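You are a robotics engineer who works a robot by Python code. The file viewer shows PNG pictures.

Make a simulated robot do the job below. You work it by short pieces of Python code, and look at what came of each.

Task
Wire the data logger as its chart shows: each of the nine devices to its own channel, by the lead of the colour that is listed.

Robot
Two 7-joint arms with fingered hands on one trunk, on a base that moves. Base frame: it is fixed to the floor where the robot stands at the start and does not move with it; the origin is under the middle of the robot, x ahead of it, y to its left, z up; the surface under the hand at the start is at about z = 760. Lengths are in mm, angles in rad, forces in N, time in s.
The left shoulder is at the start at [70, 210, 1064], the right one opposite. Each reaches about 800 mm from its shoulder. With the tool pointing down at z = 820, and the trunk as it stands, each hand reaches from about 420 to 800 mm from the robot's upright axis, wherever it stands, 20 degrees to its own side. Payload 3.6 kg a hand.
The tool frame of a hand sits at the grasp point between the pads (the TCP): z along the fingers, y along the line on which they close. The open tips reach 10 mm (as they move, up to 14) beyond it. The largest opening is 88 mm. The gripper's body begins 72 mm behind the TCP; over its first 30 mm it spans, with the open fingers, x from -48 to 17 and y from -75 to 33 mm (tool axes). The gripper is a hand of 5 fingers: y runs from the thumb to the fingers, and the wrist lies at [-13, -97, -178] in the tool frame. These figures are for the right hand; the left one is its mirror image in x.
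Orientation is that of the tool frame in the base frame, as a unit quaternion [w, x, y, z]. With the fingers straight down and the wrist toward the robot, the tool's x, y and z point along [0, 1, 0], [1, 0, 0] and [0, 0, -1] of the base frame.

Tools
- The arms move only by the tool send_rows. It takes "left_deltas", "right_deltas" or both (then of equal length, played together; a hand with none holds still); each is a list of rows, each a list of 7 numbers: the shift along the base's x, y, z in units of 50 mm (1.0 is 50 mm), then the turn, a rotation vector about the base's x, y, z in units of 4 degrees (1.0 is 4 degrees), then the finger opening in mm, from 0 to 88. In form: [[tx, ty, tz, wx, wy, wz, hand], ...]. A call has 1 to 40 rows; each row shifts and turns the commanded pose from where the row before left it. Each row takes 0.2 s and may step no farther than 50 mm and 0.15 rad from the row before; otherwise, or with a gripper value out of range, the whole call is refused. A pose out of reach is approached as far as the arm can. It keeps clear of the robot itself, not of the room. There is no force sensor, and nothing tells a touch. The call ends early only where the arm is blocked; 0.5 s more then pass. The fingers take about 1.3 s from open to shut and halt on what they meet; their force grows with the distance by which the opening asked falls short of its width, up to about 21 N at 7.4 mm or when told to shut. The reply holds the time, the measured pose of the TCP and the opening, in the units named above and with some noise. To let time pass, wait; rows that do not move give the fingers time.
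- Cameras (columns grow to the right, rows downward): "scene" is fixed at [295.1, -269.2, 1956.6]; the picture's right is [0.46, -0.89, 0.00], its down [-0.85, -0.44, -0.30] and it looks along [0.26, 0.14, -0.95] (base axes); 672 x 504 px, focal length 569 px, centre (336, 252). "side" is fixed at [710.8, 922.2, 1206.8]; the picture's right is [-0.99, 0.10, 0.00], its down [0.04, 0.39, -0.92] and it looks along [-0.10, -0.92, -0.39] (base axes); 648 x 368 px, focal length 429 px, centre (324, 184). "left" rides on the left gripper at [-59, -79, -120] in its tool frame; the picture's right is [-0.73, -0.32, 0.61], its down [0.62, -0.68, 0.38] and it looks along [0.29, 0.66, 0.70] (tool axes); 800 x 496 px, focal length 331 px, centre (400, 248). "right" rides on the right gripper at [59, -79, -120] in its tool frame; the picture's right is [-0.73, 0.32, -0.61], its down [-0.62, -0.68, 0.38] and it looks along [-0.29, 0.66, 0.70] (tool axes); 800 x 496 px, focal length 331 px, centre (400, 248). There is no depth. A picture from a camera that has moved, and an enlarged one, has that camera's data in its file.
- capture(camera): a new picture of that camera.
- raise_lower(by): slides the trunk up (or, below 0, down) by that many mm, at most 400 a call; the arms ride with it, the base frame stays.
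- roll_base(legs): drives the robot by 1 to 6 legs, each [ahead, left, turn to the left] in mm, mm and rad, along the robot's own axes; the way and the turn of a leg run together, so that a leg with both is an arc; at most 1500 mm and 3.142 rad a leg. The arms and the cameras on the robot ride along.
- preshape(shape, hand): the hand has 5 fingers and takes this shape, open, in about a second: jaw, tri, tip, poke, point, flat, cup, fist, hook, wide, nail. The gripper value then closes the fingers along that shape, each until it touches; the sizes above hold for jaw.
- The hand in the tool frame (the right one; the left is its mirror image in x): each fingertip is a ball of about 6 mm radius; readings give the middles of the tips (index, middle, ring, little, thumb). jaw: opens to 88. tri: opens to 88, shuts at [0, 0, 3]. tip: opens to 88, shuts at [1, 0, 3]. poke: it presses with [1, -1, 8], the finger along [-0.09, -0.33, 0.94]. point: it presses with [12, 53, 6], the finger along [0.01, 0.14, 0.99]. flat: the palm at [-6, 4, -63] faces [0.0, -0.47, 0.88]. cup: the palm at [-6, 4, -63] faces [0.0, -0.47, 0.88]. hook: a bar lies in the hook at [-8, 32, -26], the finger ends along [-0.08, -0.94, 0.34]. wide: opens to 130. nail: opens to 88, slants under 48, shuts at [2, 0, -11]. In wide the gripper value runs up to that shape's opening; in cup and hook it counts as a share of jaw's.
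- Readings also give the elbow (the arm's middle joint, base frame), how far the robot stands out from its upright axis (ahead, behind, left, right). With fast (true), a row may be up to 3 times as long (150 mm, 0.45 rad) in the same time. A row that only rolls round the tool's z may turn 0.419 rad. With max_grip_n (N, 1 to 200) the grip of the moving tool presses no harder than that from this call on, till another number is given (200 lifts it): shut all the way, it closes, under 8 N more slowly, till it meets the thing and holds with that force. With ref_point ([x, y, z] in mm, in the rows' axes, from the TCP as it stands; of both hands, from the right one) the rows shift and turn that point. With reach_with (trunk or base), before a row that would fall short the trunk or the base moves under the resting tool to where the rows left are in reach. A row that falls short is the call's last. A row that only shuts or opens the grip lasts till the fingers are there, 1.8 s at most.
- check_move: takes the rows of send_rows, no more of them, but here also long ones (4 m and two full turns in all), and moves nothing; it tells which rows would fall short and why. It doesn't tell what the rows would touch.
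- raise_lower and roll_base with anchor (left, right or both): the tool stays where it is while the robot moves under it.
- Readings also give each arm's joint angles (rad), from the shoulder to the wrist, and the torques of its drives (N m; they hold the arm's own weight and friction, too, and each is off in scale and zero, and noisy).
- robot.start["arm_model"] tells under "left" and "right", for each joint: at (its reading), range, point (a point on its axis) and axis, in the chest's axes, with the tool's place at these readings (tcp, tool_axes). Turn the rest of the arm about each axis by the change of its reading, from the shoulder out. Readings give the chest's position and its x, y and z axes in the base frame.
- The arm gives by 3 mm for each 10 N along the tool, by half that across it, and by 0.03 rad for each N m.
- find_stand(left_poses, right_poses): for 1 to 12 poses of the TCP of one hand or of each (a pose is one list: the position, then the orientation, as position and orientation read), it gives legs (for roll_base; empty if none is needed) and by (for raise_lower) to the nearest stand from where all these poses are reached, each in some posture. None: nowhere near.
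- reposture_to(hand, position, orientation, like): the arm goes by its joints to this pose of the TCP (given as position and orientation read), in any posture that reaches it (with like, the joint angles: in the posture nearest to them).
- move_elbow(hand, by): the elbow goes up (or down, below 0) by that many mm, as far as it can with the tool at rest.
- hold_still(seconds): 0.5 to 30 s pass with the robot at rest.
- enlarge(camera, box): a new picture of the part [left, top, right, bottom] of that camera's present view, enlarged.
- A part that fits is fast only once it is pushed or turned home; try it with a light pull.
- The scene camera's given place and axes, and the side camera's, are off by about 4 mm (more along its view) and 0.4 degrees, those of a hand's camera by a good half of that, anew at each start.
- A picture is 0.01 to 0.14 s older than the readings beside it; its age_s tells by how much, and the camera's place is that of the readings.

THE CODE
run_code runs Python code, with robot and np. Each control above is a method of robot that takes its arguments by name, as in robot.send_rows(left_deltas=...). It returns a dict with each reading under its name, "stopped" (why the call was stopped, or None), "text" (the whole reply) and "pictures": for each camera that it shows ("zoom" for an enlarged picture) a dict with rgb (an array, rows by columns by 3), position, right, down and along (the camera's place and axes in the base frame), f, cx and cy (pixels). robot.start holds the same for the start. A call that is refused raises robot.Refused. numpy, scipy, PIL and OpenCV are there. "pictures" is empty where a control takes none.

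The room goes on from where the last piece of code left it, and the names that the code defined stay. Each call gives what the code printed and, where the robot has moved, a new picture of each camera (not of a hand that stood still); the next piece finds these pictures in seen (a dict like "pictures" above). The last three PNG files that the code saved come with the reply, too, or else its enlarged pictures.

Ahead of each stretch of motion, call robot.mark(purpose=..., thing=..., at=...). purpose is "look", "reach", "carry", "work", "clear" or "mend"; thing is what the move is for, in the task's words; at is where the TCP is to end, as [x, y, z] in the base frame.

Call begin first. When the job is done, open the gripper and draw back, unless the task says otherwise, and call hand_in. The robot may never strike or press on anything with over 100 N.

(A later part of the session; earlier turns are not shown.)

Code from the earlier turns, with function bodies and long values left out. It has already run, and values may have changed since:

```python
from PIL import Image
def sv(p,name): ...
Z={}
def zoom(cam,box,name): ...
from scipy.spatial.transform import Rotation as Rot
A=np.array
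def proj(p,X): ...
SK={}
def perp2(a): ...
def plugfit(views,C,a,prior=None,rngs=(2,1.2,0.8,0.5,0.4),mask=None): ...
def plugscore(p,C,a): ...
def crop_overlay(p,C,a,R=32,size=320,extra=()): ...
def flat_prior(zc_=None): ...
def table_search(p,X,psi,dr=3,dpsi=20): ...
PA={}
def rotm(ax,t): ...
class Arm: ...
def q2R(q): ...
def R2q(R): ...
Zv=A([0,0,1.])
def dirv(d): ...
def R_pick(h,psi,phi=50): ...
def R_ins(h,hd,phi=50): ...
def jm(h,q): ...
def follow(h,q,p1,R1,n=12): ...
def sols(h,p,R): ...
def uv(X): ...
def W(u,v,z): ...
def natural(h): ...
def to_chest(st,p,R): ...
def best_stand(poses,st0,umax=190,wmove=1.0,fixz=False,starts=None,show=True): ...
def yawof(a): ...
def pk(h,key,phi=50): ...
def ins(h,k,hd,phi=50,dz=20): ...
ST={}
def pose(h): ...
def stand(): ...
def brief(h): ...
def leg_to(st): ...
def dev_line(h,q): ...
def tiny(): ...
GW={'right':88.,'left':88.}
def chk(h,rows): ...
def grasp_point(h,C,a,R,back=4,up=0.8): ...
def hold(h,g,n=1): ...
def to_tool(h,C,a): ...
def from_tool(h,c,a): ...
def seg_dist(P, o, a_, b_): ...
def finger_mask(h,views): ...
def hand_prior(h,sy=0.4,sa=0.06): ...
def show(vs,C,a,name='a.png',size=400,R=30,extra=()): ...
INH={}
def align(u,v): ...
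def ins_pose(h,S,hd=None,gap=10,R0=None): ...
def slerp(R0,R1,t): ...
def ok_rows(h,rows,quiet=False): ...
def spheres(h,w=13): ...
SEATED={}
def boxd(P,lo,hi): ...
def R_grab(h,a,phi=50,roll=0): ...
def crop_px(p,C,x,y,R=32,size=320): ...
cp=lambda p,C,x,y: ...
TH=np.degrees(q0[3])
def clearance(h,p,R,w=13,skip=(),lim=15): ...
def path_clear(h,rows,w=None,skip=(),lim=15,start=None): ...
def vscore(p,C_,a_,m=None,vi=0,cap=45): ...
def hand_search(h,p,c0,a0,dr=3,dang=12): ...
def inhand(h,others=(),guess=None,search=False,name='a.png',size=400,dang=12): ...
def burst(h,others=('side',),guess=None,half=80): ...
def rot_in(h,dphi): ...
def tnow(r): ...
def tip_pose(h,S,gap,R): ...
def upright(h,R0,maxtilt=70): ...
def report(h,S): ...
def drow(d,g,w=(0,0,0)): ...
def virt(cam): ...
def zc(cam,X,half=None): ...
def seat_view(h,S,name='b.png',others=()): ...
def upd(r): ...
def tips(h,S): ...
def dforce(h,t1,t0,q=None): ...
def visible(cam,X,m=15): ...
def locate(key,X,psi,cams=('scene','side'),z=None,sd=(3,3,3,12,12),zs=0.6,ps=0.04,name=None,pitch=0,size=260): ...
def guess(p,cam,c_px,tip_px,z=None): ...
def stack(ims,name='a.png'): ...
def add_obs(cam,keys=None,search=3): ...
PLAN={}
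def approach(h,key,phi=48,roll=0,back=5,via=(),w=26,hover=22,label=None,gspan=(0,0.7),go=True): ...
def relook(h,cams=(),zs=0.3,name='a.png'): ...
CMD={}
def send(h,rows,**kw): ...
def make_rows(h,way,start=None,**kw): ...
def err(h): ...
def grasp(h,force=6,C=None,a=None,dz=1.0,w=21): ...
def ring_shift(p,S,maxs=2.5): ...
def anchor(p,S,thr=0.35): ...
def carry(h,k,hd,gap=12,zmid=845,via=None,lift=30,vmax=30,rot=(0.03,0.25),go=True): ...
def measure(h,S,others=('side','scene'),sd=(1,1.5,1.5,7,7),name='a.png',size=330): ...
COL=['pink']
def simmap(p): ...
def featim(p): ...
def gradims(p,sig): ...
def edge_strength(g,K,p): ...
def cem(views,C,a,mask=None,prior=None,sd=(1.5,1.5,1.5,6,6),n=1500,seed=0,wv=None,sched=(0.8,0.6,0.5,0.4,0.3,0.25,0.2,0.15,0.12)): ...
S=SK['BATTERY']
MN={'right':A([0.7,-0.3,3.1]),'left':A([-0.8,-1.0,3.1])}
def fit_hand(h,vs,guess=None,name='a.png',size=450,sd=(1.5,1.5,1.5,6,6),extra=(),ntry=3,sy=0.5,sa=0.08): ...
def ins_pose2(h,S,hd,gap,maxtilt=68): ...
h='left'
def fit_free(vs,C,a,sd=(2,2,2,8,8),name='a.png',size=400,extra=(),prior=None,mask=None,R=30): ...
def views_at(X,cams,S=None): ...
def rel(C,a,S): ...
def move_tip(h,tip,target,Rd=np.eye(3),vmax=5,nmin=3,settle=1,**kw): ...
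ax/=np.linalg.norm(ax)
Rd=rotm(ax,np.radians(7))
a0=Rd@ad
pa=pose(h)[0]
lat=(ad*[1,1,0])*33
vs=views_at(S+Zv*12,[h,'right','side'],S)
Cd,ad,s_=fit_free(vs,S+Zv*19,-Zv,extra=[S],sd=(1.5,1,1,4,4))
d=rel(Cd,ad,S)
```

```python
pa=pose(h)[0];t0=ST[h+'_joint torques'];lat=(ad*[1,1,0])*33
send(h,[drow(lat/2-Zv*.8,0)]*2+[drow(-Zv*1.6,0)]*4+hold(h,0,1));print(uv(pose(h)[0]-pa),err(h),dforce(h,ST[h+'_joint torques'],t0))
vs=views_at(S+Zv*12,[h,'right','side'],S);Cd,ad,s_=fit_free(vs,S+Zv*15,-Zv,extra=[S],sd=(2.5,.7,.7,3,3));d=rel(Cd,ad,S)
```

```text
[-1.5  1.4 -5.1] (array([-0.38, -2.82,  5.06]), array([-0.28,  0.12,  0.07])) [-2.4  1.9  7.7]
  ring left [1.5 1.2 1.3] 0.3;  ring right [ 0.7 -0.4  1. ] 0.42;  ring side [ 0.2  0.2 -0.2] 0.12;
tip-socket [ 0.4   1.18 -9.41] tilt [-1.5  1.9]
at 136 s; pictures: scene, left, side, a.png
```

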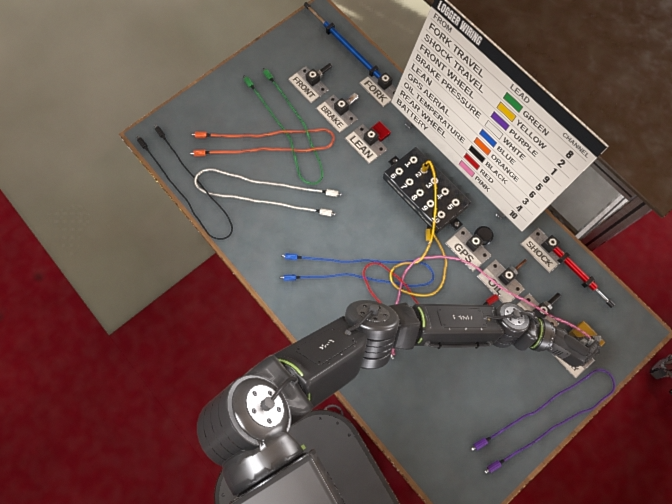

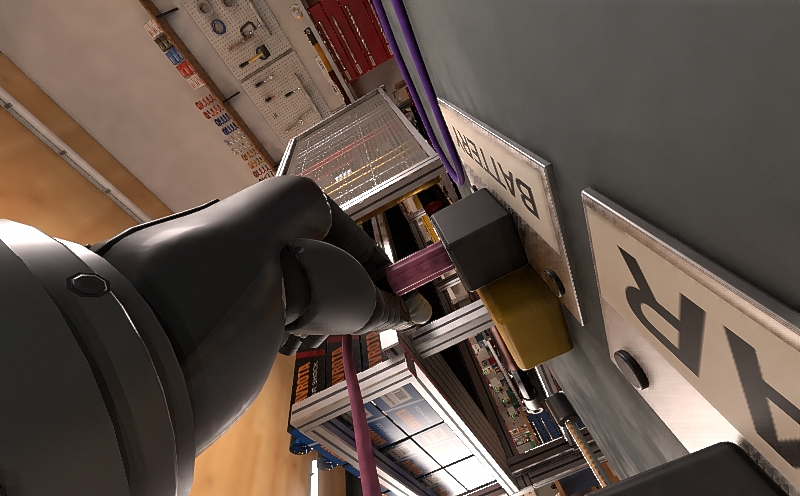

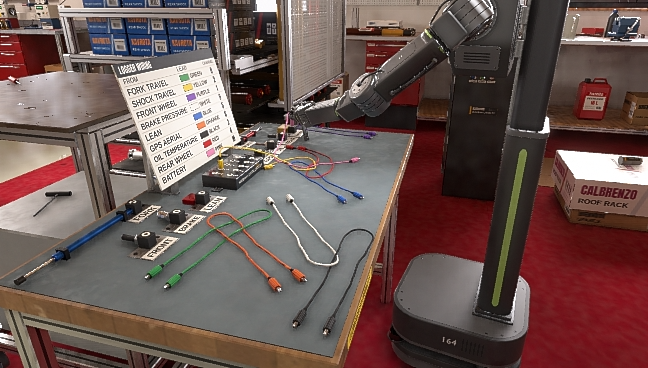

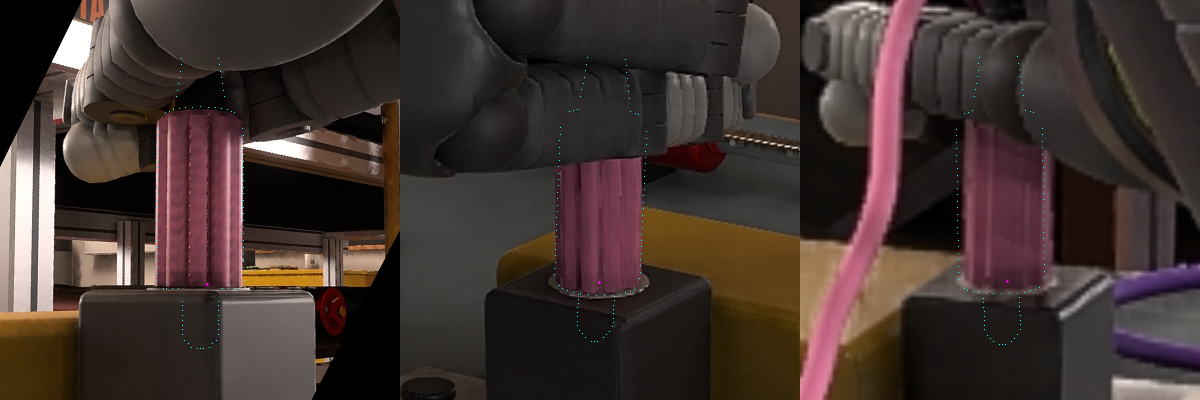

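```python
SEATED['BATTERY']='pink'
def release(h,w=30,back=50,up=14,then=(),grip=None,purpose='clear',label='plug'):
    p0,R0=CMD[h];pm=pose(h)[0];hh=R0[:,2]*[1,1,0];hh/=np.linalg.norm(hh)
    way=[(pm-hh*back*0.5+Zv*up*.4,R0),(pm-hh*back+Zv*up,R0)]+list(then);GW[h]=w
    rows=[drow(pm-p0,0),drow([0,0,0],w)]+make_rows(h,way,start=(pm,R0),grip=grip or w,vmax=35,gspan=(.4,.9))
    print(len(rows),path_clear(h,rows[3:],start=(pm,R0)))
    robot.mark(purpose=purpose,thing=label,at=way[-1][0].tolist())
    if ok_rows(h,rows): send(h,rows)
    brief(h)
p0,R0=CMD[h];R2=R_pick(h,TH-100,75)
release(h,w=34,back=55,then=[(W(740,-320,880),slerp(R0,R2,.4)),(W(680,-330,900),R2)],label='pink plug in BATTERY')
zoom('scene',[340,200,520,375],'a'); zoom('side',[255,115,385,198],'b')
```

```text
23 {'table': (10.5, 27, 0), 'plugBATTERY': (11.2, 0, 0)}
left [ 509.6 -558.6  899.1] w 33.7 q [ 0.9   0.49 -1.17  1.98  0.48 -1.4   1.34] elb [ 509. -173. 1009.] tips [-0.5, 23.5, 2.5] [0.3, -22.5, 2.1] t 142.3
at 142 s; pictures: scene, left, side, a.png, b.png
```

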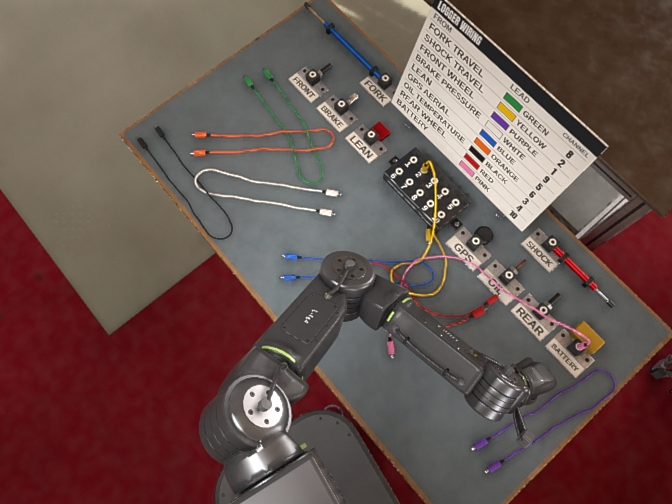

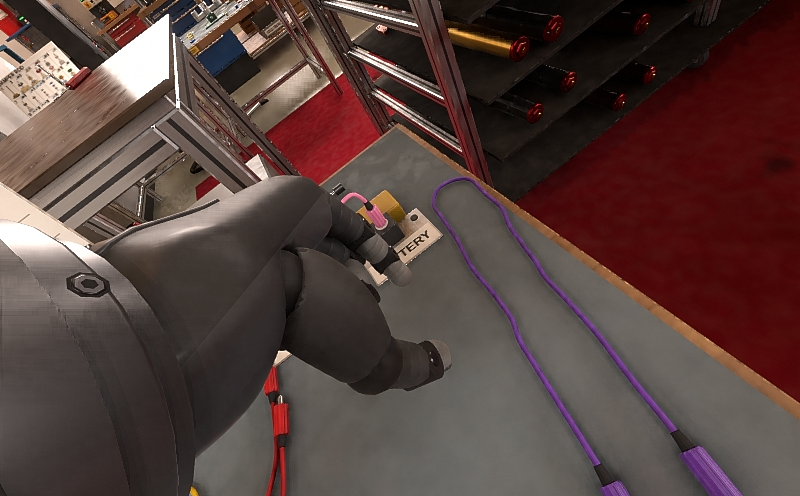

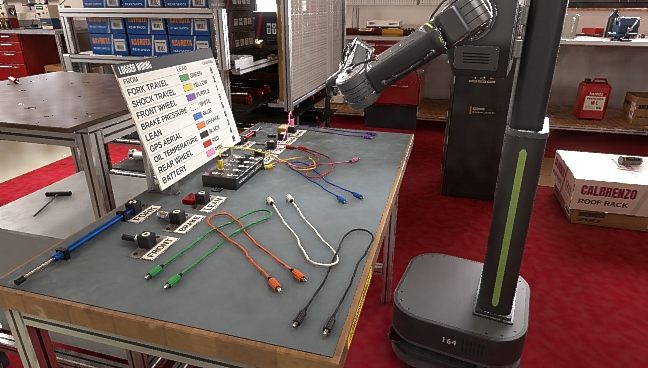

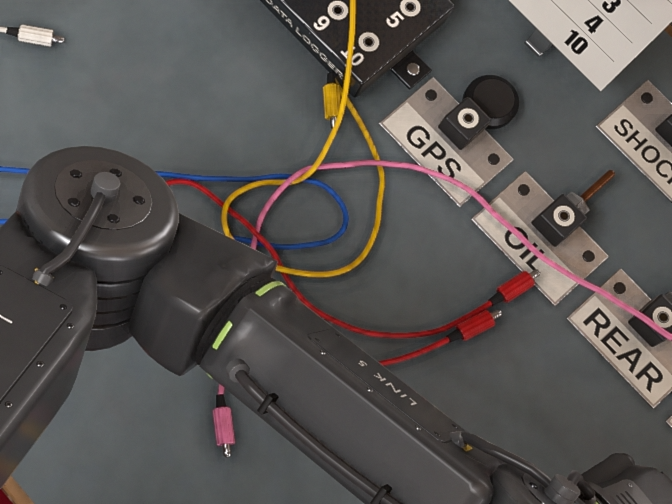

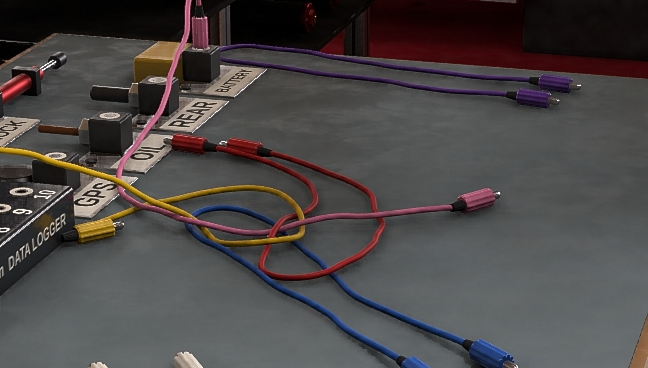

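```python
SHAPE={'right':'nail','left':'tip'}
_sph=spheres
def spheres(h,w=13):
    if SHAPE[h]!='nail':
        S=_sph(h,w);S[27]=[S[27,0],-87,-128,14];return S
    d=(w-13)/2
    S=[(1.7,12+d,-11.2,6.8),(2.5,23.3+d*.9,-16.4,7),(4,39.5+d*.5,-31.3,8),(6,32,-51,9),(9,24,-70,11),(-8,32,-33,8.5),(-8,8,-28,7.5),(-8,-4,-39,6.5),(-7,22,-70,11),(-22,28,-37,8.5),(-22,6,-35,7.5),(-21,-6,-47,6.5),(-22,18,-72,11),(-36,20,-44,8),(-33,3,-42,7),(-30,-7,-52,6),(-37,12,-76,11),
       (1.4,-12-d,-11.6,6.8),(1,-27-d*.9,-19,8.5),(1,-34-d*.7,-33,8.5),(1,-41-d*.5,-47,10),(2,-35,-65,15),(0,-30,-85,18),(-13,-10,-95,28),(-13,-30,-110,28),(-13,-55,-125,42),(-13,-97,-178,56),(64,-87,-128,14),(40,-75,-130,10),(3.2,31.4+d*.7,-24,7),(1.2,-19.5-d,-15.3,7)]
    S=A(S,float)
    if h=='left': S[:,0]*=-1
    return S
NAILC={'right':A([1.6,-0.1,-11.4]),'left':A([-1.6,-0.6,-11.4])}
def sgnx(h): return 1 if h=='right' else -1
def R_top(h,a,phi,roll=0):
    """phi: angle from tool z to the pin, + toward the index side; |phi| may exceed 90"""
    f=np.radians(phi);at=A([np.sin(f)*sgnx(h),0,np.cos(f)]);nt=A([-np.cos(f)*sgnx(h),0,np.sin(f)])*np.sign(phi)
    dn=-Zv-(-Zv@a)*a;dn/=np.linalg.norm(dn)
    R=np.stack([a,dn,np.cross(a,dn)],1)@np.stack([at,nt,np.cross(at,nt)],1).T
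    return rotm(a,np.radians(roll))@R
def pk(h,key,phi=90,back=4): C,a=PA[key];R=R_top(h,a,phi);return (h,C-a*back+Zv*1.5-R@NAILC[h],R)
def ins(h,k,hd,tilt=75,dz=20):
    R=R_ins(h,TH+hd,tilt);return (h,SK[k]+Zv*dz-R@(NAILC[h]+[0,0,4]),R)
Za=Z['a']
ims=[]
for key,c_,t_ in[(('red',0),(517,287),(538,273)),(('red',1),(478,324),(503,313)),(('pink',1),(224,424),(229,458)),(('yellow',1),(332,101),(334,128))]:
    COL[0]=key[0];ims.append(locate(key,*guess(Za,'scene',c_,t_),zs=1.2,ps=.1,sd=(2,2,2,8,8),size=220))
stack([np.hstack(ims[:2]),np.hstack(ims[2:])])
s0=A([*W(170,-100,0)[:2],TH+15,1181])
for hd in(40,60):
    P=[pk('right',('red',0),-85),ins('right','REAR',hd,-78)]
    st,Q=best_stand(P,stand(),starts=[s0],umax=200,wmove=0.7);print([clearance(*x,w=24 if i==0 else 13) for i,x in enumerate(P)])
```

```text
('red', 0) uv [ 802.6 -160.6  765.1] psi(table) -7.8 pitch -0.4 score 2.37 212 0.04
('red', 1) uv [ 759.6 -161.9  764.7] psi(table) -14.1 pitch -1.2 score 2.19 207 0.03
('pink', 1) uv [569.2 -95.9 765.1] psi(table) -125.4 pitch 0.1 score 2.38 212 0.04
('yellow', 1) uv [800.   32.5 765.1] psi(table) -127.1 pitch -1.2 score 2.02 208 0.04
stand [ 162. -133.  -14. 1177.] uv [200.  -63.1] rel 8 cost 0.29
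   right [ 0.95  0.62 -1.25  1.06  1.74 -0.87 -1.18] margin 0.55 elbow z 1027
   right [ 0.16  0.14  0.05  1.33 -0.1  -0.1   1.68] margin 0.55 elbow z 879
[{'table': (0.7, 0), 'OIL': (10.8, 13)}, {'table': (11.0, 13), 'REAR': (5.4, 10)}]
stand [ 126. -224.  -16. 1158.] uv [ 200.  -161.5] rel 6 cost 0.15
   right [ 1.05  0.37 -1.34  0.99  1.64 -0.84 -0.98] margin 0.58 elbow z 1014
   right [ 0.31  0.27 -0.32  1.26  1.07 -0.12  0.71] margin 0.67 elbow z 879
[{'table': (0.7, 0), 'OIL': (10.8, 13)}, {'table': (11.0, 13), 'REAR': (8.4, 10), 'BATTERY': (8.6, 16)}]
at 142 s; pictures: a.png
```

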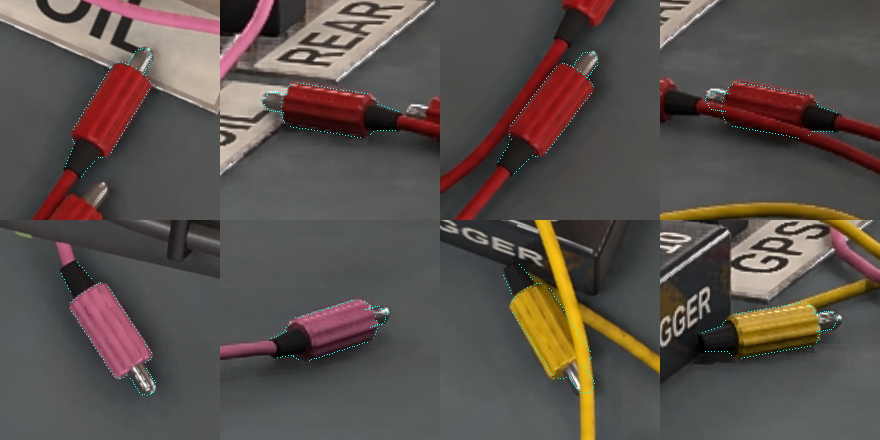

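```python
def track(h,rows):
    p,R=CMD[h]
    for r_ in rows: p=p+A(r_[:3])*50;R=Rot.from_rotvec(A(r_[3:6])*np.radians(4)).as_matrix()@R
    CMD[h]=(p,R);GW[h]=rows[-1][6]
def send2(L,R_,check=True,**kw):
    n=max(len(L),len(R_));L=L+hold('left',L[-1][6],n-len(L));R_=R_+hold('right',R_[-1][6],n-len(R_))
    if check:
        t=robot.check_move(left_deltas=L[:40],right_deltas=R_[:40])['text']
        if 'every row is in reach' not in t: print(t);return False
    r=upd(robot.send_rows(left_deltas=L,right_deltas=R_,**kw));track('left',L);track('right',R_);return True
def drive(st,legs=None):
    s=stand();old={k:pose(k) for k in('left','right')}
    r=upd(robot.roll_base(legs=legs or [leg_to(st)]));s2=stand()
    Rz=rotm(Zv,np.radians(s2[2]-s[2]))
    for k in('left','right'):
        if k in CMD:
            p,R=CMD[k];p=Rz@(p-[s[0],s[1],0])+[s2[0],s2[1],0];e=pose(k)[0]-p
            CMD[k]=(p+e*[.6,.6,0],Rz@R)
        else: CMD[k]=pose(k)
    print('stand',uv([s2[0],s2[1],0])[:2],round(s2[2]-TH,1),s2[3],[err(k)[0] for k in('left','right')])
def body(x,y,z): s=stand();return rotm(Zv,np.radians(s[2]))@A([x,y,0.])+A([s[0],s[1],z])
def park_pose(h,x=430,y=300,z=1060,psi=70,phi=60):
    sg=sgnx(h);return body(x,-sg*y,z),R_top(h,dirv(stand()[2]+sg*psi),phi)
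def nail_point(h,C,a,R,back=4,up=1.6): return C-a*back+Zv*up-R@NAILC[h]
def approach_rows(h,key,phi=90,roll=0,back=4,via=(),w=24,hover=14,gspan=(0,.7),start=None):
    C,a=PA[key];R=R_top(h,a,phi,roll);G=nail_point(h,C,a,R,back);COL[0]=key[0]
    PLAN[h]=dict(key=key,phi=phi,roll=roll,back=back,w=w,G=G,R=R)
    R0=(start or CMD[h])[1];way=[(v_[0],slerp(R0,R,v_[1])) for v_ in via]+[(G+Zv*(hover+28),R),(G+Zv*hover,R)]
    rows=make_rows(h,way,grip=w,gspan=gspan,start=start);print(len(rows),'rows; path',path_clear(h,rows,start=start),'at grasp',clearance(h,G,R,w));return rows
P=[pk('right',('red',0),-85),ins('right','REAR',48,-78)]
st,Q=best_stand(P,stand(),starts=[s0],umax=200,wmove=0.7,fixz=True)
robot.mark(purpose='reach',thing='red lead, first plug',at=P[0][1].tolist())
drive(st)
h='right';rows=approach_rows(h,('red',0),phi=-85,back=5,via=[(W(760,-250,870),.6)])
L=make_rows('left',[park_pose('left')])
if send2(L,hold(h,14,2)+rows+hold(h,24)): brief(h);print(err(h),err('left'));sv(zc(h,PA['red',0][0],half=90),'a.png')
```

```text
stand [ 152. -159.  -13. 1179.] uv [200.  -91.7] rel 9 cost 0.22
   right [ 0.96  0.56 -1.26  1.05  1.7  -0.85 -1.12] margin 0.57 elbow z 1026
   right [ 0.18  0.15  0.04  1.29  1.09 -0.14  0.48] margin 0.55 elbow z 883
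stand [203.7 -85.4] 8.5 1179.9 [array([-1.04, -1.66,  0.  ]), array([0., 0., 0.])]
9 rows; path {'table': (14.8, 0, 8)} at grasp {'table': (0.8, 0), 'OIL': (11.5, 13)}
right [ 682.9 -445.3  769. ] w 22.7 q [ 0.81  0.55 -0.95  1.14  1.44 -1.   -1.07] elb [ 347. -564. 1002.] tips [2.1, 18.4, -9.8] [1.7, -19.4, -10.9] t 147.7
(array([-0.65,  0.31, -0.51]), array([-0.22,  0.01,  0.14])) (array([-2.66, -1.  , -0.2 ]), array([ 0.45,  0.08, -0.26]))
at 148 s; pictures: scene, right, left, side, a.png
```

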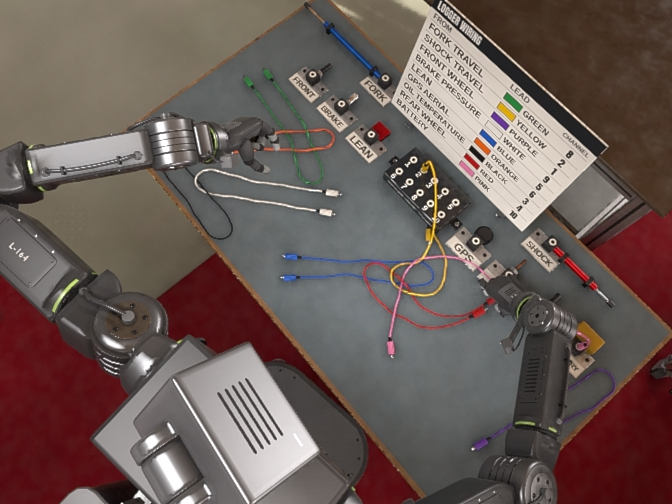

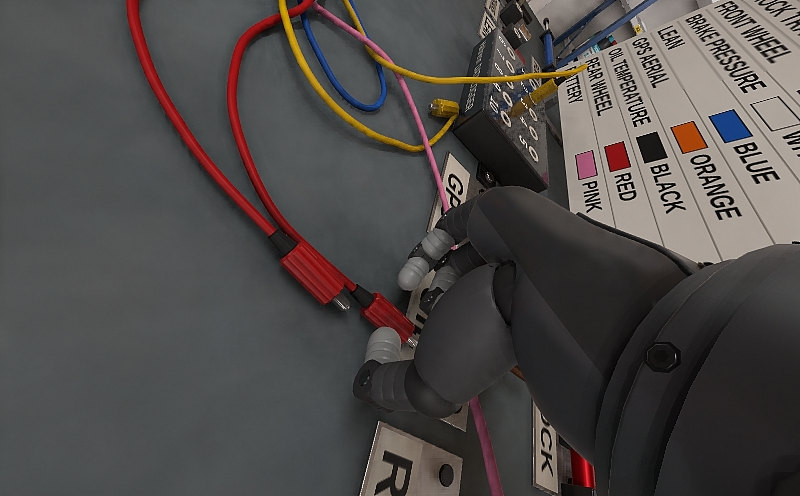

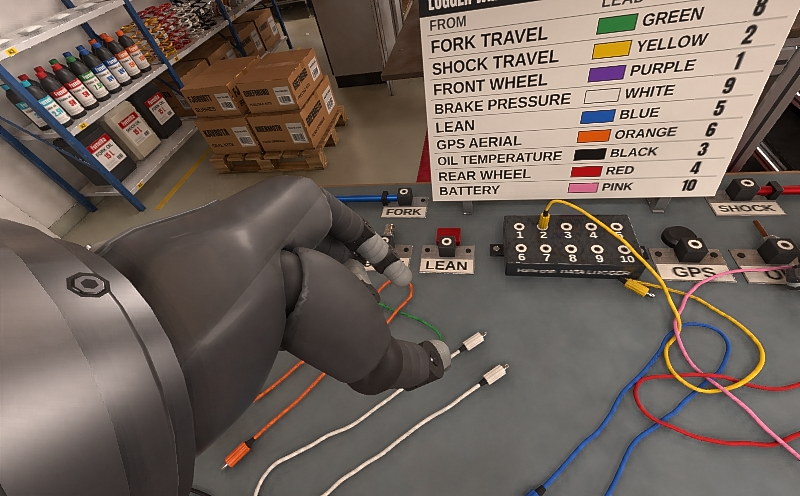

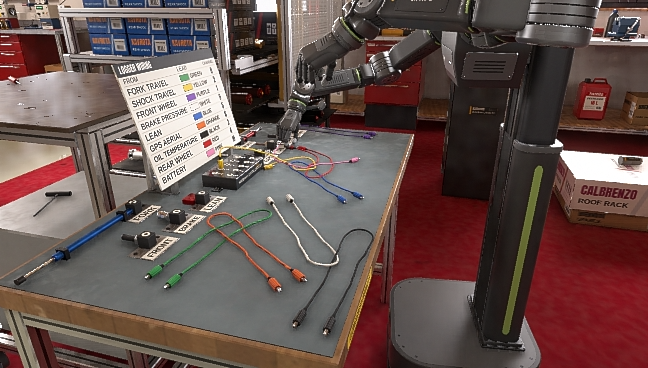

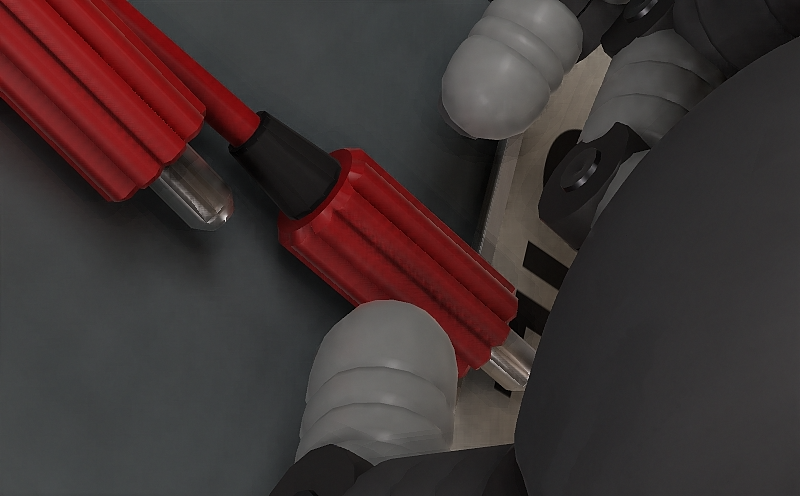

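```python
def finger_mask(h,views):
    p,R=pose(h); F=A(ST[h+'_fingertips']); segs=[]
    ds=(A([0,12,-6.]),A([0,-15,-7.])) if SHAPE[h]=='nail' else (A([0,14,-16.]),A([0,-12,-18.]))
    for t,d in((F[0],ds[0]),(F[4],ds[1])): segs.append((p+R@t,p+R@(t+d),7.0))
    Sp=spheres(h,13)
    for i,j,r_ in[(1,2,7.5),(2,4,9),(18,20,9),(20,22,13),(5,6,7.5),(6,7,7),(9,10,7.5),(10,11,7),(13,14,7),(5,8,9),(9,12,9),(13,16,9),(23,24,28),(24,25,30)]: segs.append((p+R@Sp[i,:3],p+R@Sp[j,:3],r_))
    def m(vi,P,K):
        o=views[vi]['position']; ok=np.ones(len(P),bool); own=views[vi]['cam']==h
        for n_,(a_,b_,r_) in enumerate(segs):
            if own and n_>=len(segs)-2: continue
            ok&=seg_dist(P,o,a_,b_)>r_
        uv_=proj(views[vi],P);hh,ww=views[vi]['rgb'].shape[:2]
        ok&=(uv_[:,0]>3)&(uv_[:,0]<ww-3)&(uv_[:,1]>3)&(uv_[:,1]<hh-3)
        return ok
    return m
def fit_hand(h,vs,guess=None,name='a.png',size=450,sd=(1.5,1.5,1.5,6,6),extra=(),ntry=2,sy=0.5,sa=0.08):
    Cc,ac=from_tool(h,*(guess or INH[h]));m=finger_mask(h,vs);p,R=pose(h);F=A(ST[h+'_fingertips']);M=(NAILC if SHAPE[h]=='nail' else MN)[h];Mw=p+R@M;y=R[:,1]
    def pr(Cs,As):
        d=Mw-Cs;d=d-(d*As).sum(1)[:,None]*As;return (d@y/sy)**2+(As@y/sa)**2
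    Cc,ac,s_=max((cem(vs,Cc,ac,m,pr,sd,seed=i,n=1200) for i in range(ntry)),key=lambda o:o[2])
    c,a=to_tool(h,Cc,ac);INH[h]=(c,a);n=A([-a[2]*np.sign(a[0]),0,abs(a[0])])
    print('t',ST['time'],'c',np.round(c,2),'phi',round(np.degrees(np.arctan2(a[0]*sgnx(h),a[2])),1),'ay',round(np.degrees(a[1]),1),'along',round((c-M)@a,2),'out',round((c-M)@n,2),'tips',F[0],F[4],'w',ST[h+'_gripper_width'],'score',round(s_,2),[round(vscore(q,Cc,ac,m,i)) for i,q in enumerate(vs)])
    if name: show(vs,Cc,ac,name,size=size,extra=extra)
    return Cc,ac
def burst(h,others=('side',),guess=None,half=75):
    Cc,ac=from_tool(h,*(guess or INH[h])); return [zc(h,Cc,half=half)]+[zc(o,Cc) for o in others]
def grasp(h,force=6,up=2.0,w=None,corr=0):
    P=PLAN[h];C,a=P.get('fit',PA[P['key']]);w=w or P['w']
    R=R_top(h,a,P['phi'],P['roll']);G=nail_point(h,C,a,R,P['back'],up)+corr
    t0=ST[h+'_joint torques']
    send(h,make_rows(h,[(G,R)],vmax=7,grip=w,gspan=(0,.3),nmin=3)+hold(h,w)+hold(h,0),max_grip_n=force)
    p_,R_=pose(h);F=A(ST[h+'_fingertips'])
    print('closed err',err(h)[0],'z',np.round((p_+F@R_.T)[[0,4],2],1),'dF',dforce(h,ST[h+'_joint torques'],t0))
    INH[h]=to_tool(h,C,a)
relook(h,name=None);grasp(h,6)
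vs=burst(h,others=('side',));fit_hand(h,vs,sd=(1,1,1,3,3),size=400,name='a.png')
robot.mark(purpose='carry',thing='red plug to REAR',at=(SK['REAR']+Zv*30).tolist())
send(h,[drow(W(-1,0,4),0)]+[drow(W(-2,0,7),0)]*4)
vs=burst(h,others=('side',));fit_hand(h,vs,sd=(1,1.5,1.5,5,5),size=400,name='b.png')
```

```text
relook shift [1.8 0.3 0.1] dpsi -0.4 score 0.7 64
Traceback (most recent call last):
  File "code84", line 36, in <module>
    relook(h,name=None);grasp(h,6)
    ~~~~~~^^^^^^^^^^^^^
  File "code52", line 32, in relook
    print('relook shift',uv(C2-C),'dpsi',round(yawof(a2)-yawof(a),1),'score',round(s_,2),inf['n']); show(vs,C2,a2,name,size=300); PLAN[h]['fit']=(C2,a2); return C2,a2
                                                                                                    ~~~~^^^^^^^^^^^^^^^^^^^^^^^^
  File "code24", line 37, in show
    Image.fromarray(np.hstack([crop_overlay(q,C,a,size=size,R=R,extra=extra) for q in vs])).save(name)
    ~~~~~~~~~~~~~~~~~~~~~~~~~~~~~~~~~~~~~~~~~~~~~~~~~~~~~~~~~~~~~~~~~~~~~~~~~~~~~~~~~~~~~~~~~~~~^^^^^^
ValueError: unknown file extension:
at 148 s; pictures: 585_zoom.png
```

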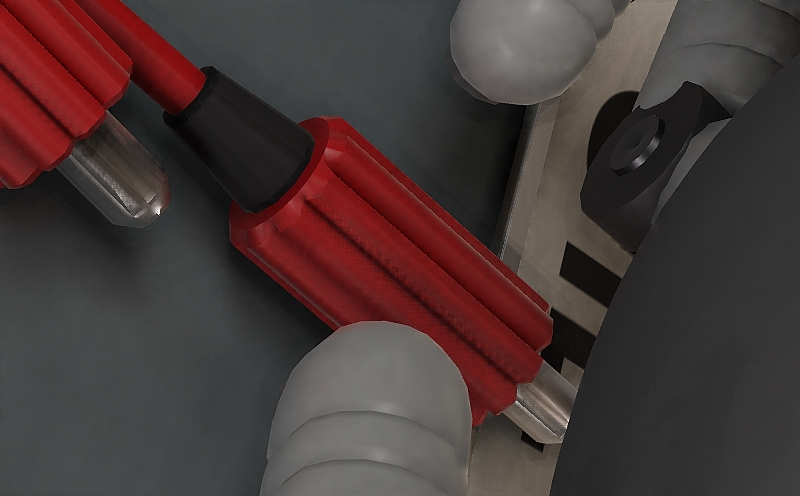

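```python
_show=show
def show(vs,C,a,name='a.png',**kw):
    if name: _show(vs,C,a,name,**kw)
relook(h,name=None);grasp(h,6)
vs=burst(h,others=('side',));fit_hand(h,vs,sd=(1,1,1,3,3),size=400,name='a.png')
robot.mark(purpose='carry',thing='red plug to REAR',at=(SK['REAR']+Zv*30).tolist())
send(h,[drow(W(-1,0,4),0)]+[drow(W(-2,0,7),0)]*4)
vs=burst(h,others=('side',));fit_hand(h,vs,sd=(1,1.5,1.5,5,5),size=400,name='b.png')
```

```text
relook shift [1.8 0.3 0.1] dpsi -0.3 score 0.7 64
closed err [ 0.91 -1.31  0.85] z [767.4 769.1] dF [-0.2 -0.3  0.9]
t 150.0 c [-0.2  -0.7  -5.16] phi -75.2 ay 8.4 along 3.21 out 5.51 tips [  3.1   7.1 -10.9] [  2.7 -14.9 -12.5] w 7.1 score 0.81 [32, 26]
t 151.7 c [ 0.47 -0.7  -7.25] phi -69.0 ay 11.9 along 2.36 out 3.39 tips [ 3.2  6.6 -9.8] [  2.3 -14.1 -10.4] w 6.2 score 1.0 [36, 33]
at 152 s; pictures: scene, right, side, a.png, b.png
```

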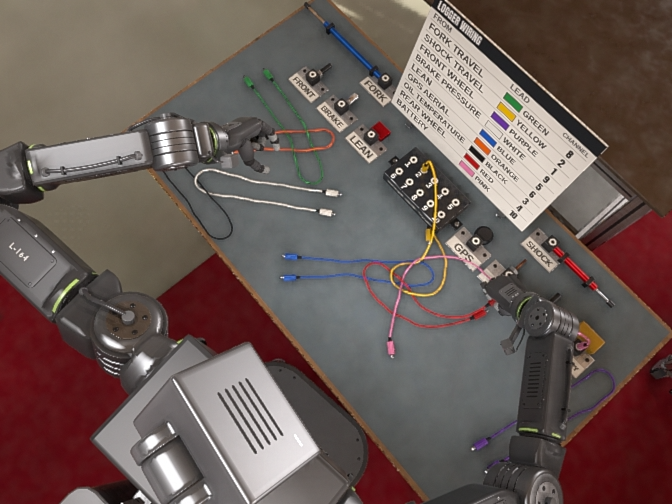

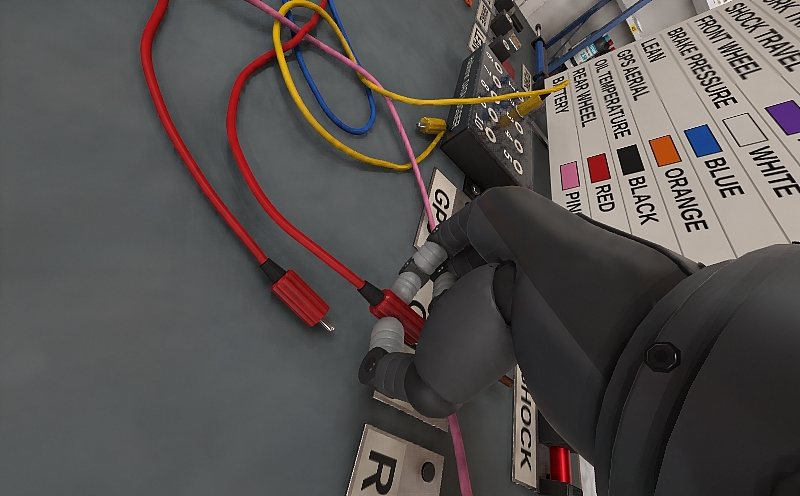

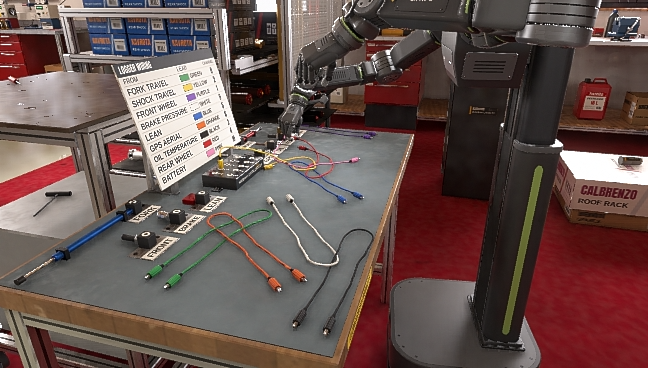

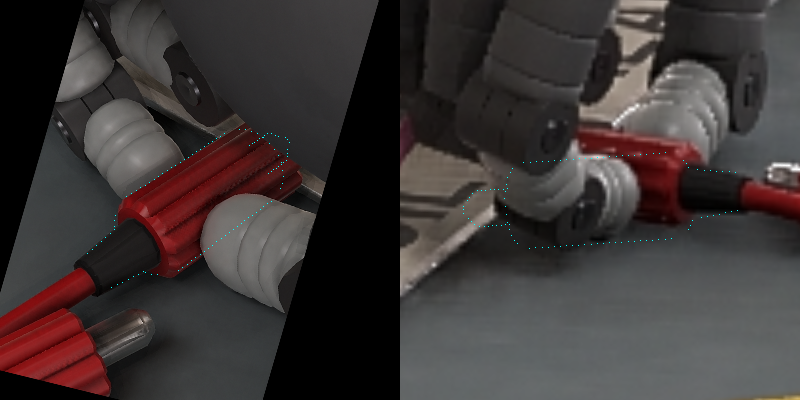

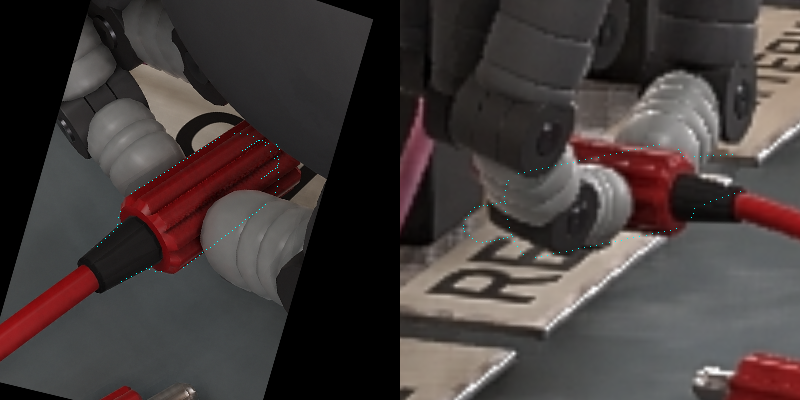

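```python
def fit_hand(h,vs,guess=None,name='a.png',size=450,sd=(1.5,1.5,1.5,6,6),extra=(),ntry=2,sy=0.9,sa=0.08):
    F=A(ST[h+'_fingertips']);M=(F[0]+F[4])/2;c0,a0=guess or INH[h];c0=A([c0[0],M[1],c0[2]])
    Cc,ac=from_tool(h,c0,a0);m=finger_mask(h,vs);p,R=pose(h);Mw=p+R@M;y=R[:,1]
    def pr(Cs,As):
        d=Mw-Cs;d=d-(d*As).sum(1)[:,None]*As;return (d@y/sy)**2+(As@y/sa)**2
    Cc,ac,s_=max((cem(vs,Cc,ac,m,pr,sd,seed=i,n=1200) for i in range(ntry)),key=lambda o:o[2])
    c,a=to_tool(h,Cc,ac);INH[h]=(c,a);n=A([-a[2]*np.sign(a[0]),0,abs(a[0])])
    print('t',ST['time'],'c',np.round(c,2),'phi',round(np.degrees(np.arctan2(a[0]*sgnx(h),a[2])),1),'ay',round(np.degrees(a[1]),1),'along',round((c-M)@a,2),'out',round((c-M)@n,2),'tips',F[0],F[4],'w',ST[h+'_gripper_width'],'score',round(s_,2),[round(vscore(q,Cc,ac,m,i)) for i,q in enumerate(vs)])
    if name: show(vs,Cc,ac,name,size=size,extra=extra)
    return Cc,ac
g0=(A([-3.3,-3.7,-9]),A([-1,0,0.03]))
fit_hand(h,vs,guess=g0,size=400,name='a.png',sd=(1,1,1.5,4,4))
vs=burst(h,others=('side',));fit_hand(h,vs,size=400,name='b.png',sd=(1,1,1.5,4,4))
```

```text
t 151.7 c [-0.61 -2.09 -8.99] phi -85.0 ay 0.7 along 3.47 out 0.81 tips [ 3.2  6.6 -9.8] [  2.3 -14.1 -10.4] w 6.2 score 1.08 [33, 42]
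t 151.7 c [-0.67 -2.16 -9.07] phi -85.1 ay 0.8 along 3.52 out 0.74 tips [ 3.2  6.6 -9.8] [  2.3 -14.1 -10.4] w 6.2 score 1.05 [33, 41]
at 152 s; pictures: a.png, b.png
```

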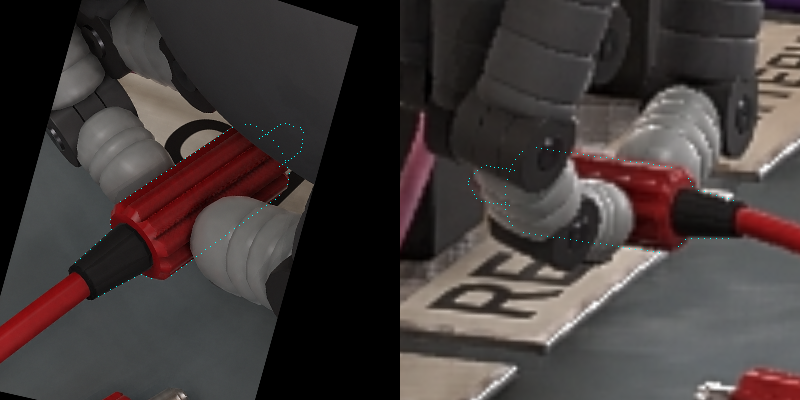

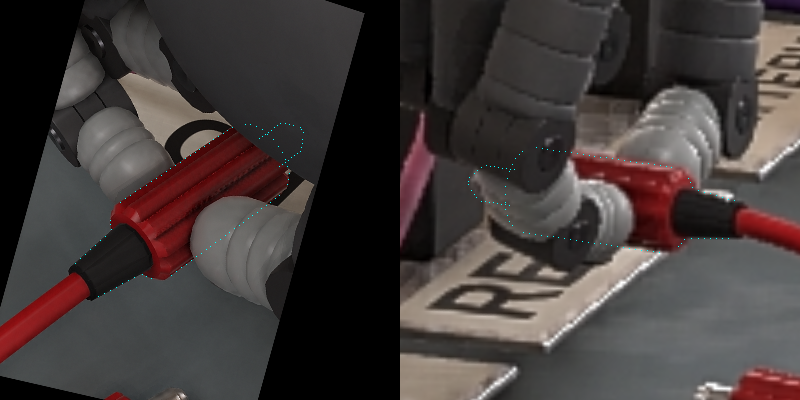

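```python
ims=[]
for i in range(3):
    upd(robot.hold_still(seconds=3))
    vs=burst(h,others=('side',));Cc,ac=fit_hand(h,vs,name=None,sd=(1,1,1.5,4,4));ims.append(np.vstack([crop_overlay(q,pose(h)[0]+pose(h)[1]@A([0,-2,-10.]),None,size=330,R=22) for q in vs]))
Image.fromarray(np.hstack(ims)).save('a.png')
```

```text
t 155.0 c [-0.61 -2.19 -8.94] phi -85.1 ay 0.7 along 3.46 out 0.87 tips [ 3.2  6.6 -9.8] [  2.3 -14.1 -10.4] w 6.2 score 1.08 [33, 42]
t 158.0 c [-0.6  -2.19 -8.94] phi -85.1 ay 0.7 along 3.45 out 0.87 tips [ 3.2  6.6 -9.8] [  2.3 -14.1 -10.4] w 6.2 score 1.08 [33, 41]
t 161.0 c [-0.59 -2.19 -8.95] phi -85.1 ay 0.7 along 3.44 out 0.86 tips [ 3.2  6.6 -9.8] [  2.3 -14.1 -10.4] w 6.2 score 1.08 [33, 41]
at 161 s; pictures: scene, side, a.png
```

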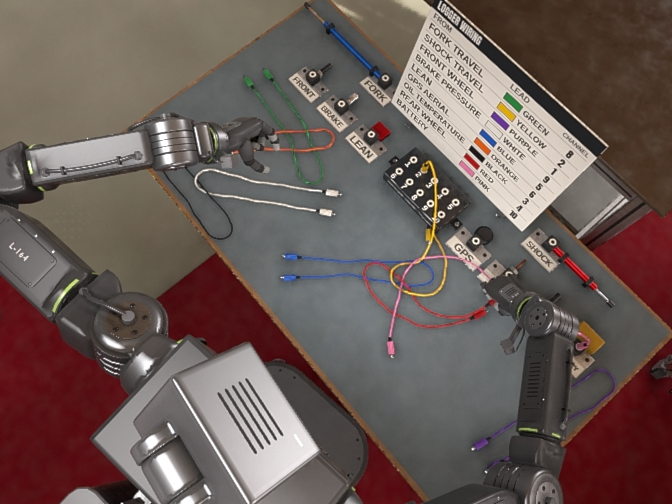

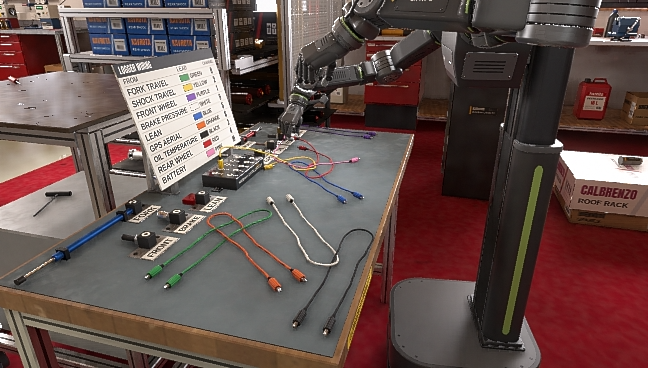

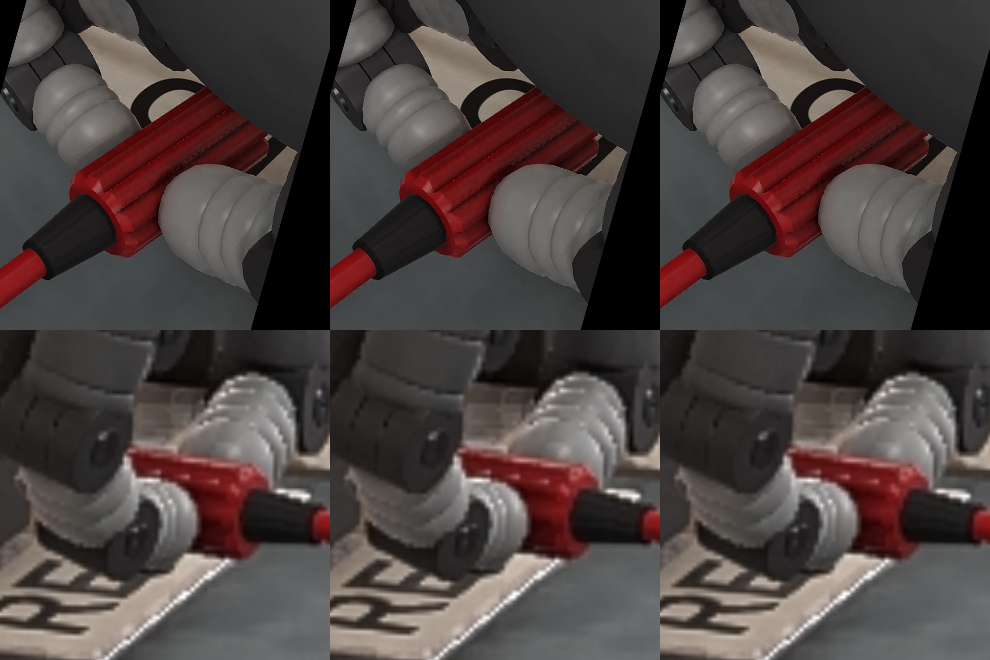

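```python
def ins_pose3(h,S,hd,gap,tilt):
    c,a=INH[h];sg=np.sign(a[0]*sgnx(h));ph=np.degrees(np.arctan2(abs(a[0]),a[2]))
    R=R_ins(h,TH+hd,sg*ph);R=upright(h,R,tilt);return tip_pose(h,S,gap,R),R
S=SK['REAR'];p0,R0=CMD[h];p1,R1=ins_pose3(h,S,48,9,75)
Ro=rotm(Zv,np.radians(-45))@R0
way=[(W(800,-225,815),slerp(R0,Ro,.6)),(W(812,-285,832),Ro),(p1+W(-20,-12,32),slerp(Ro,R1,.6)),(p1+Zv*10,R1),(p1,R1)]
rows=make_rows(h,way,vmax=25,wmax=0.135)+hold(h,0);print(len(rows),path_clear(h,rows),clearance(h,p1-Zv*18,R1))
if ok_rows(h,rows):
    send(h,rows);brief(h);print(err(h))
    vs=views_at(S+Zv*18,['side','scene','left'],S);vs=[zc(h,from_tool(h,*INH[h])[0],half=75)]+vs
    Cc,ac=fit_hand(h,vs,size=330,extra=[S],sd=(1.5,1.5,1.5,6,6));report(h,S)
```

```text
24 {'REAR': (13.5, 10, 22)} {'table': (7.5, 13), 'REAR': (2.8, 10)}
right [ 718.6 -544.4  815.6] w 5.9 q [ 0.17  0.19 -0.    1.37  0.51 -0.2   1.1 ] elb [ 241. -454.  884.] tips [3.2, 6.6, -9.8] [2.4, -13.4, -11.3] t 166.2
(array([-1.11, -0.35, -0.38]), array([ 0.03,  0.12, -0.05]))
  ring side [-0.7 -0.1 -0.6] 0.25;  ring scene [-0.4  0.6 -0.2] 0.31;  ring left [-0. -0. -0.] 0.0;
t 166.2 c [ -1.75  -3.11 -10.69] phi -104.5 ay 6.6 along 4.45 out 1.0 tips [ 3.2  6.6 -9.8] [  2.4 -13.4 -11.3] w 5.9 score 1.98 [35, 34, 38, 0]
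tip-socket u,v,z [-5.88 -8.24 10.61] tilt u,v [-14.4 -24.9]
at 167 s; pictures: scene, right, side, a.png
```

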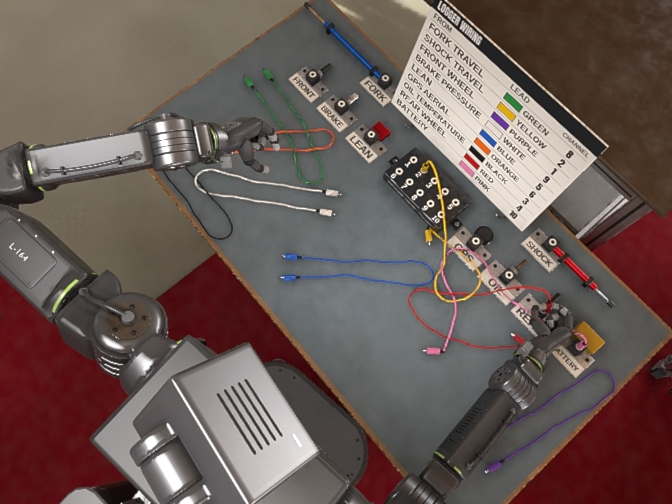

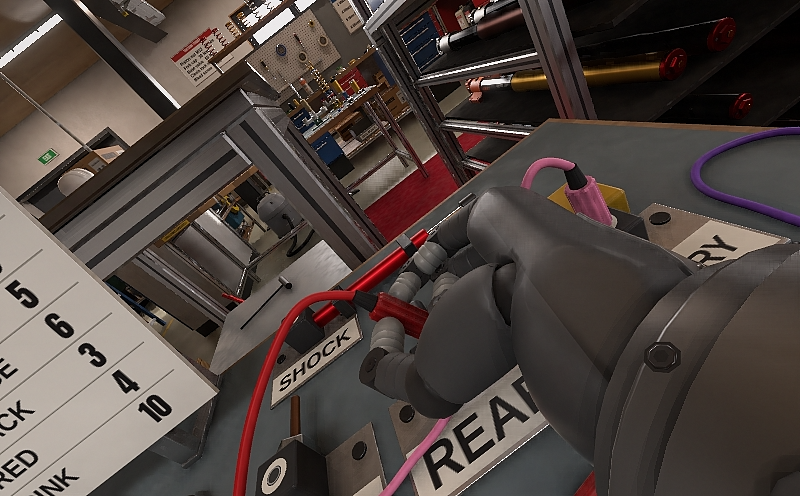

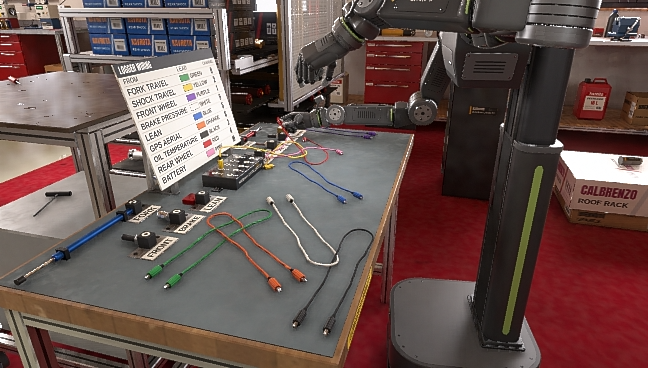

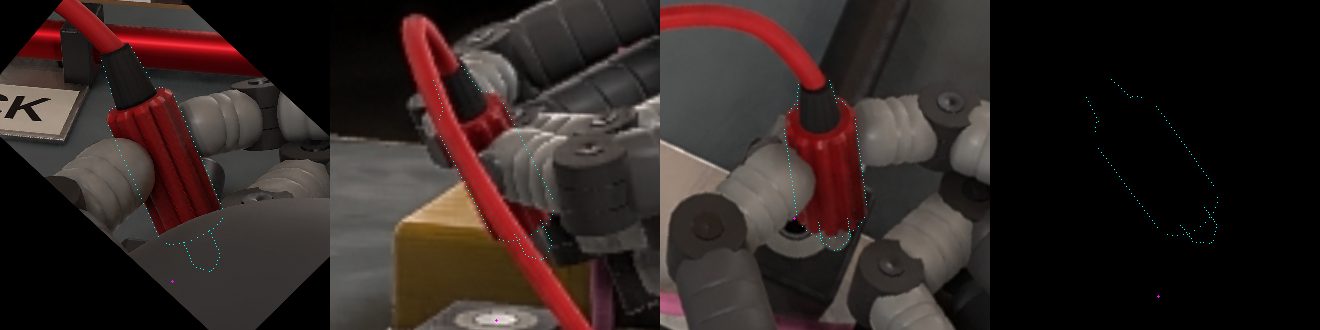

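```python
p0,R0=CMD[h];M=p0+R0@NAILC[h];Rz=rotm(Zv,np.radians(-50));R1=Rz@R0
Mt=S+Zv*37+W(3,0,0);p1=Mt-R1@NAILC[h]
rows=make_rows(h,[(p1,R1)],wmax=0.13)+hold(h,0);print(len(rows),path_clear(h,rows),clearance(h,p1-Zv*20,R1))
if ok_rows(h,rows):
    send(h,rows);brief(h);print(err(h))
    vs=[zc(h,from_tool(h,*INH[h])[0],half=75)]+views_at(S+Zv*18,['side','scene'],S)
    Cc,ac=fit_hand(h,vs,size=330,extra=[S],sd=(1.5,1.5,1.5,9,9));report(h,S)
```

```text
10 {'REAR': (12.0, 10, 0)} {'table': (9.1, 13), 'REAR': (4.7, 6)}
right [ 718.5 -552.6  819. ] w 5.9 q [ 0.35 -0.02 -0.24  1.16 -1.3  -1.07  2.94] elb [ 308. -393.  900.] tips [3.2, 6.6, -9.8] [2.4, -13.4, -11.3] t 173.2
(array([-1.34,  0.53, -0.59]), array([-0.21,  0.13,  0.22]))
  ring side [-1.4 -0.6  0.3] 0.26;  ring scene [-0.1  0.  -0. ] 0.33;
t 173.2 c [ -0.46  -2.01 -10.22] phi -111.0 ay 8.3 along 3.09 out 1.46 tips [ 3.2  6.6 -9.8] [  2.4 -13.4 -11.3] w 5.9 score 1.51 [24, 39, 37]
tip-socket u,v,z [-10.67  -0.75  16.5 ] tilt u,v [-33.6  -6.8]
at 173 s; pictures: scene, right, side, a.png
```

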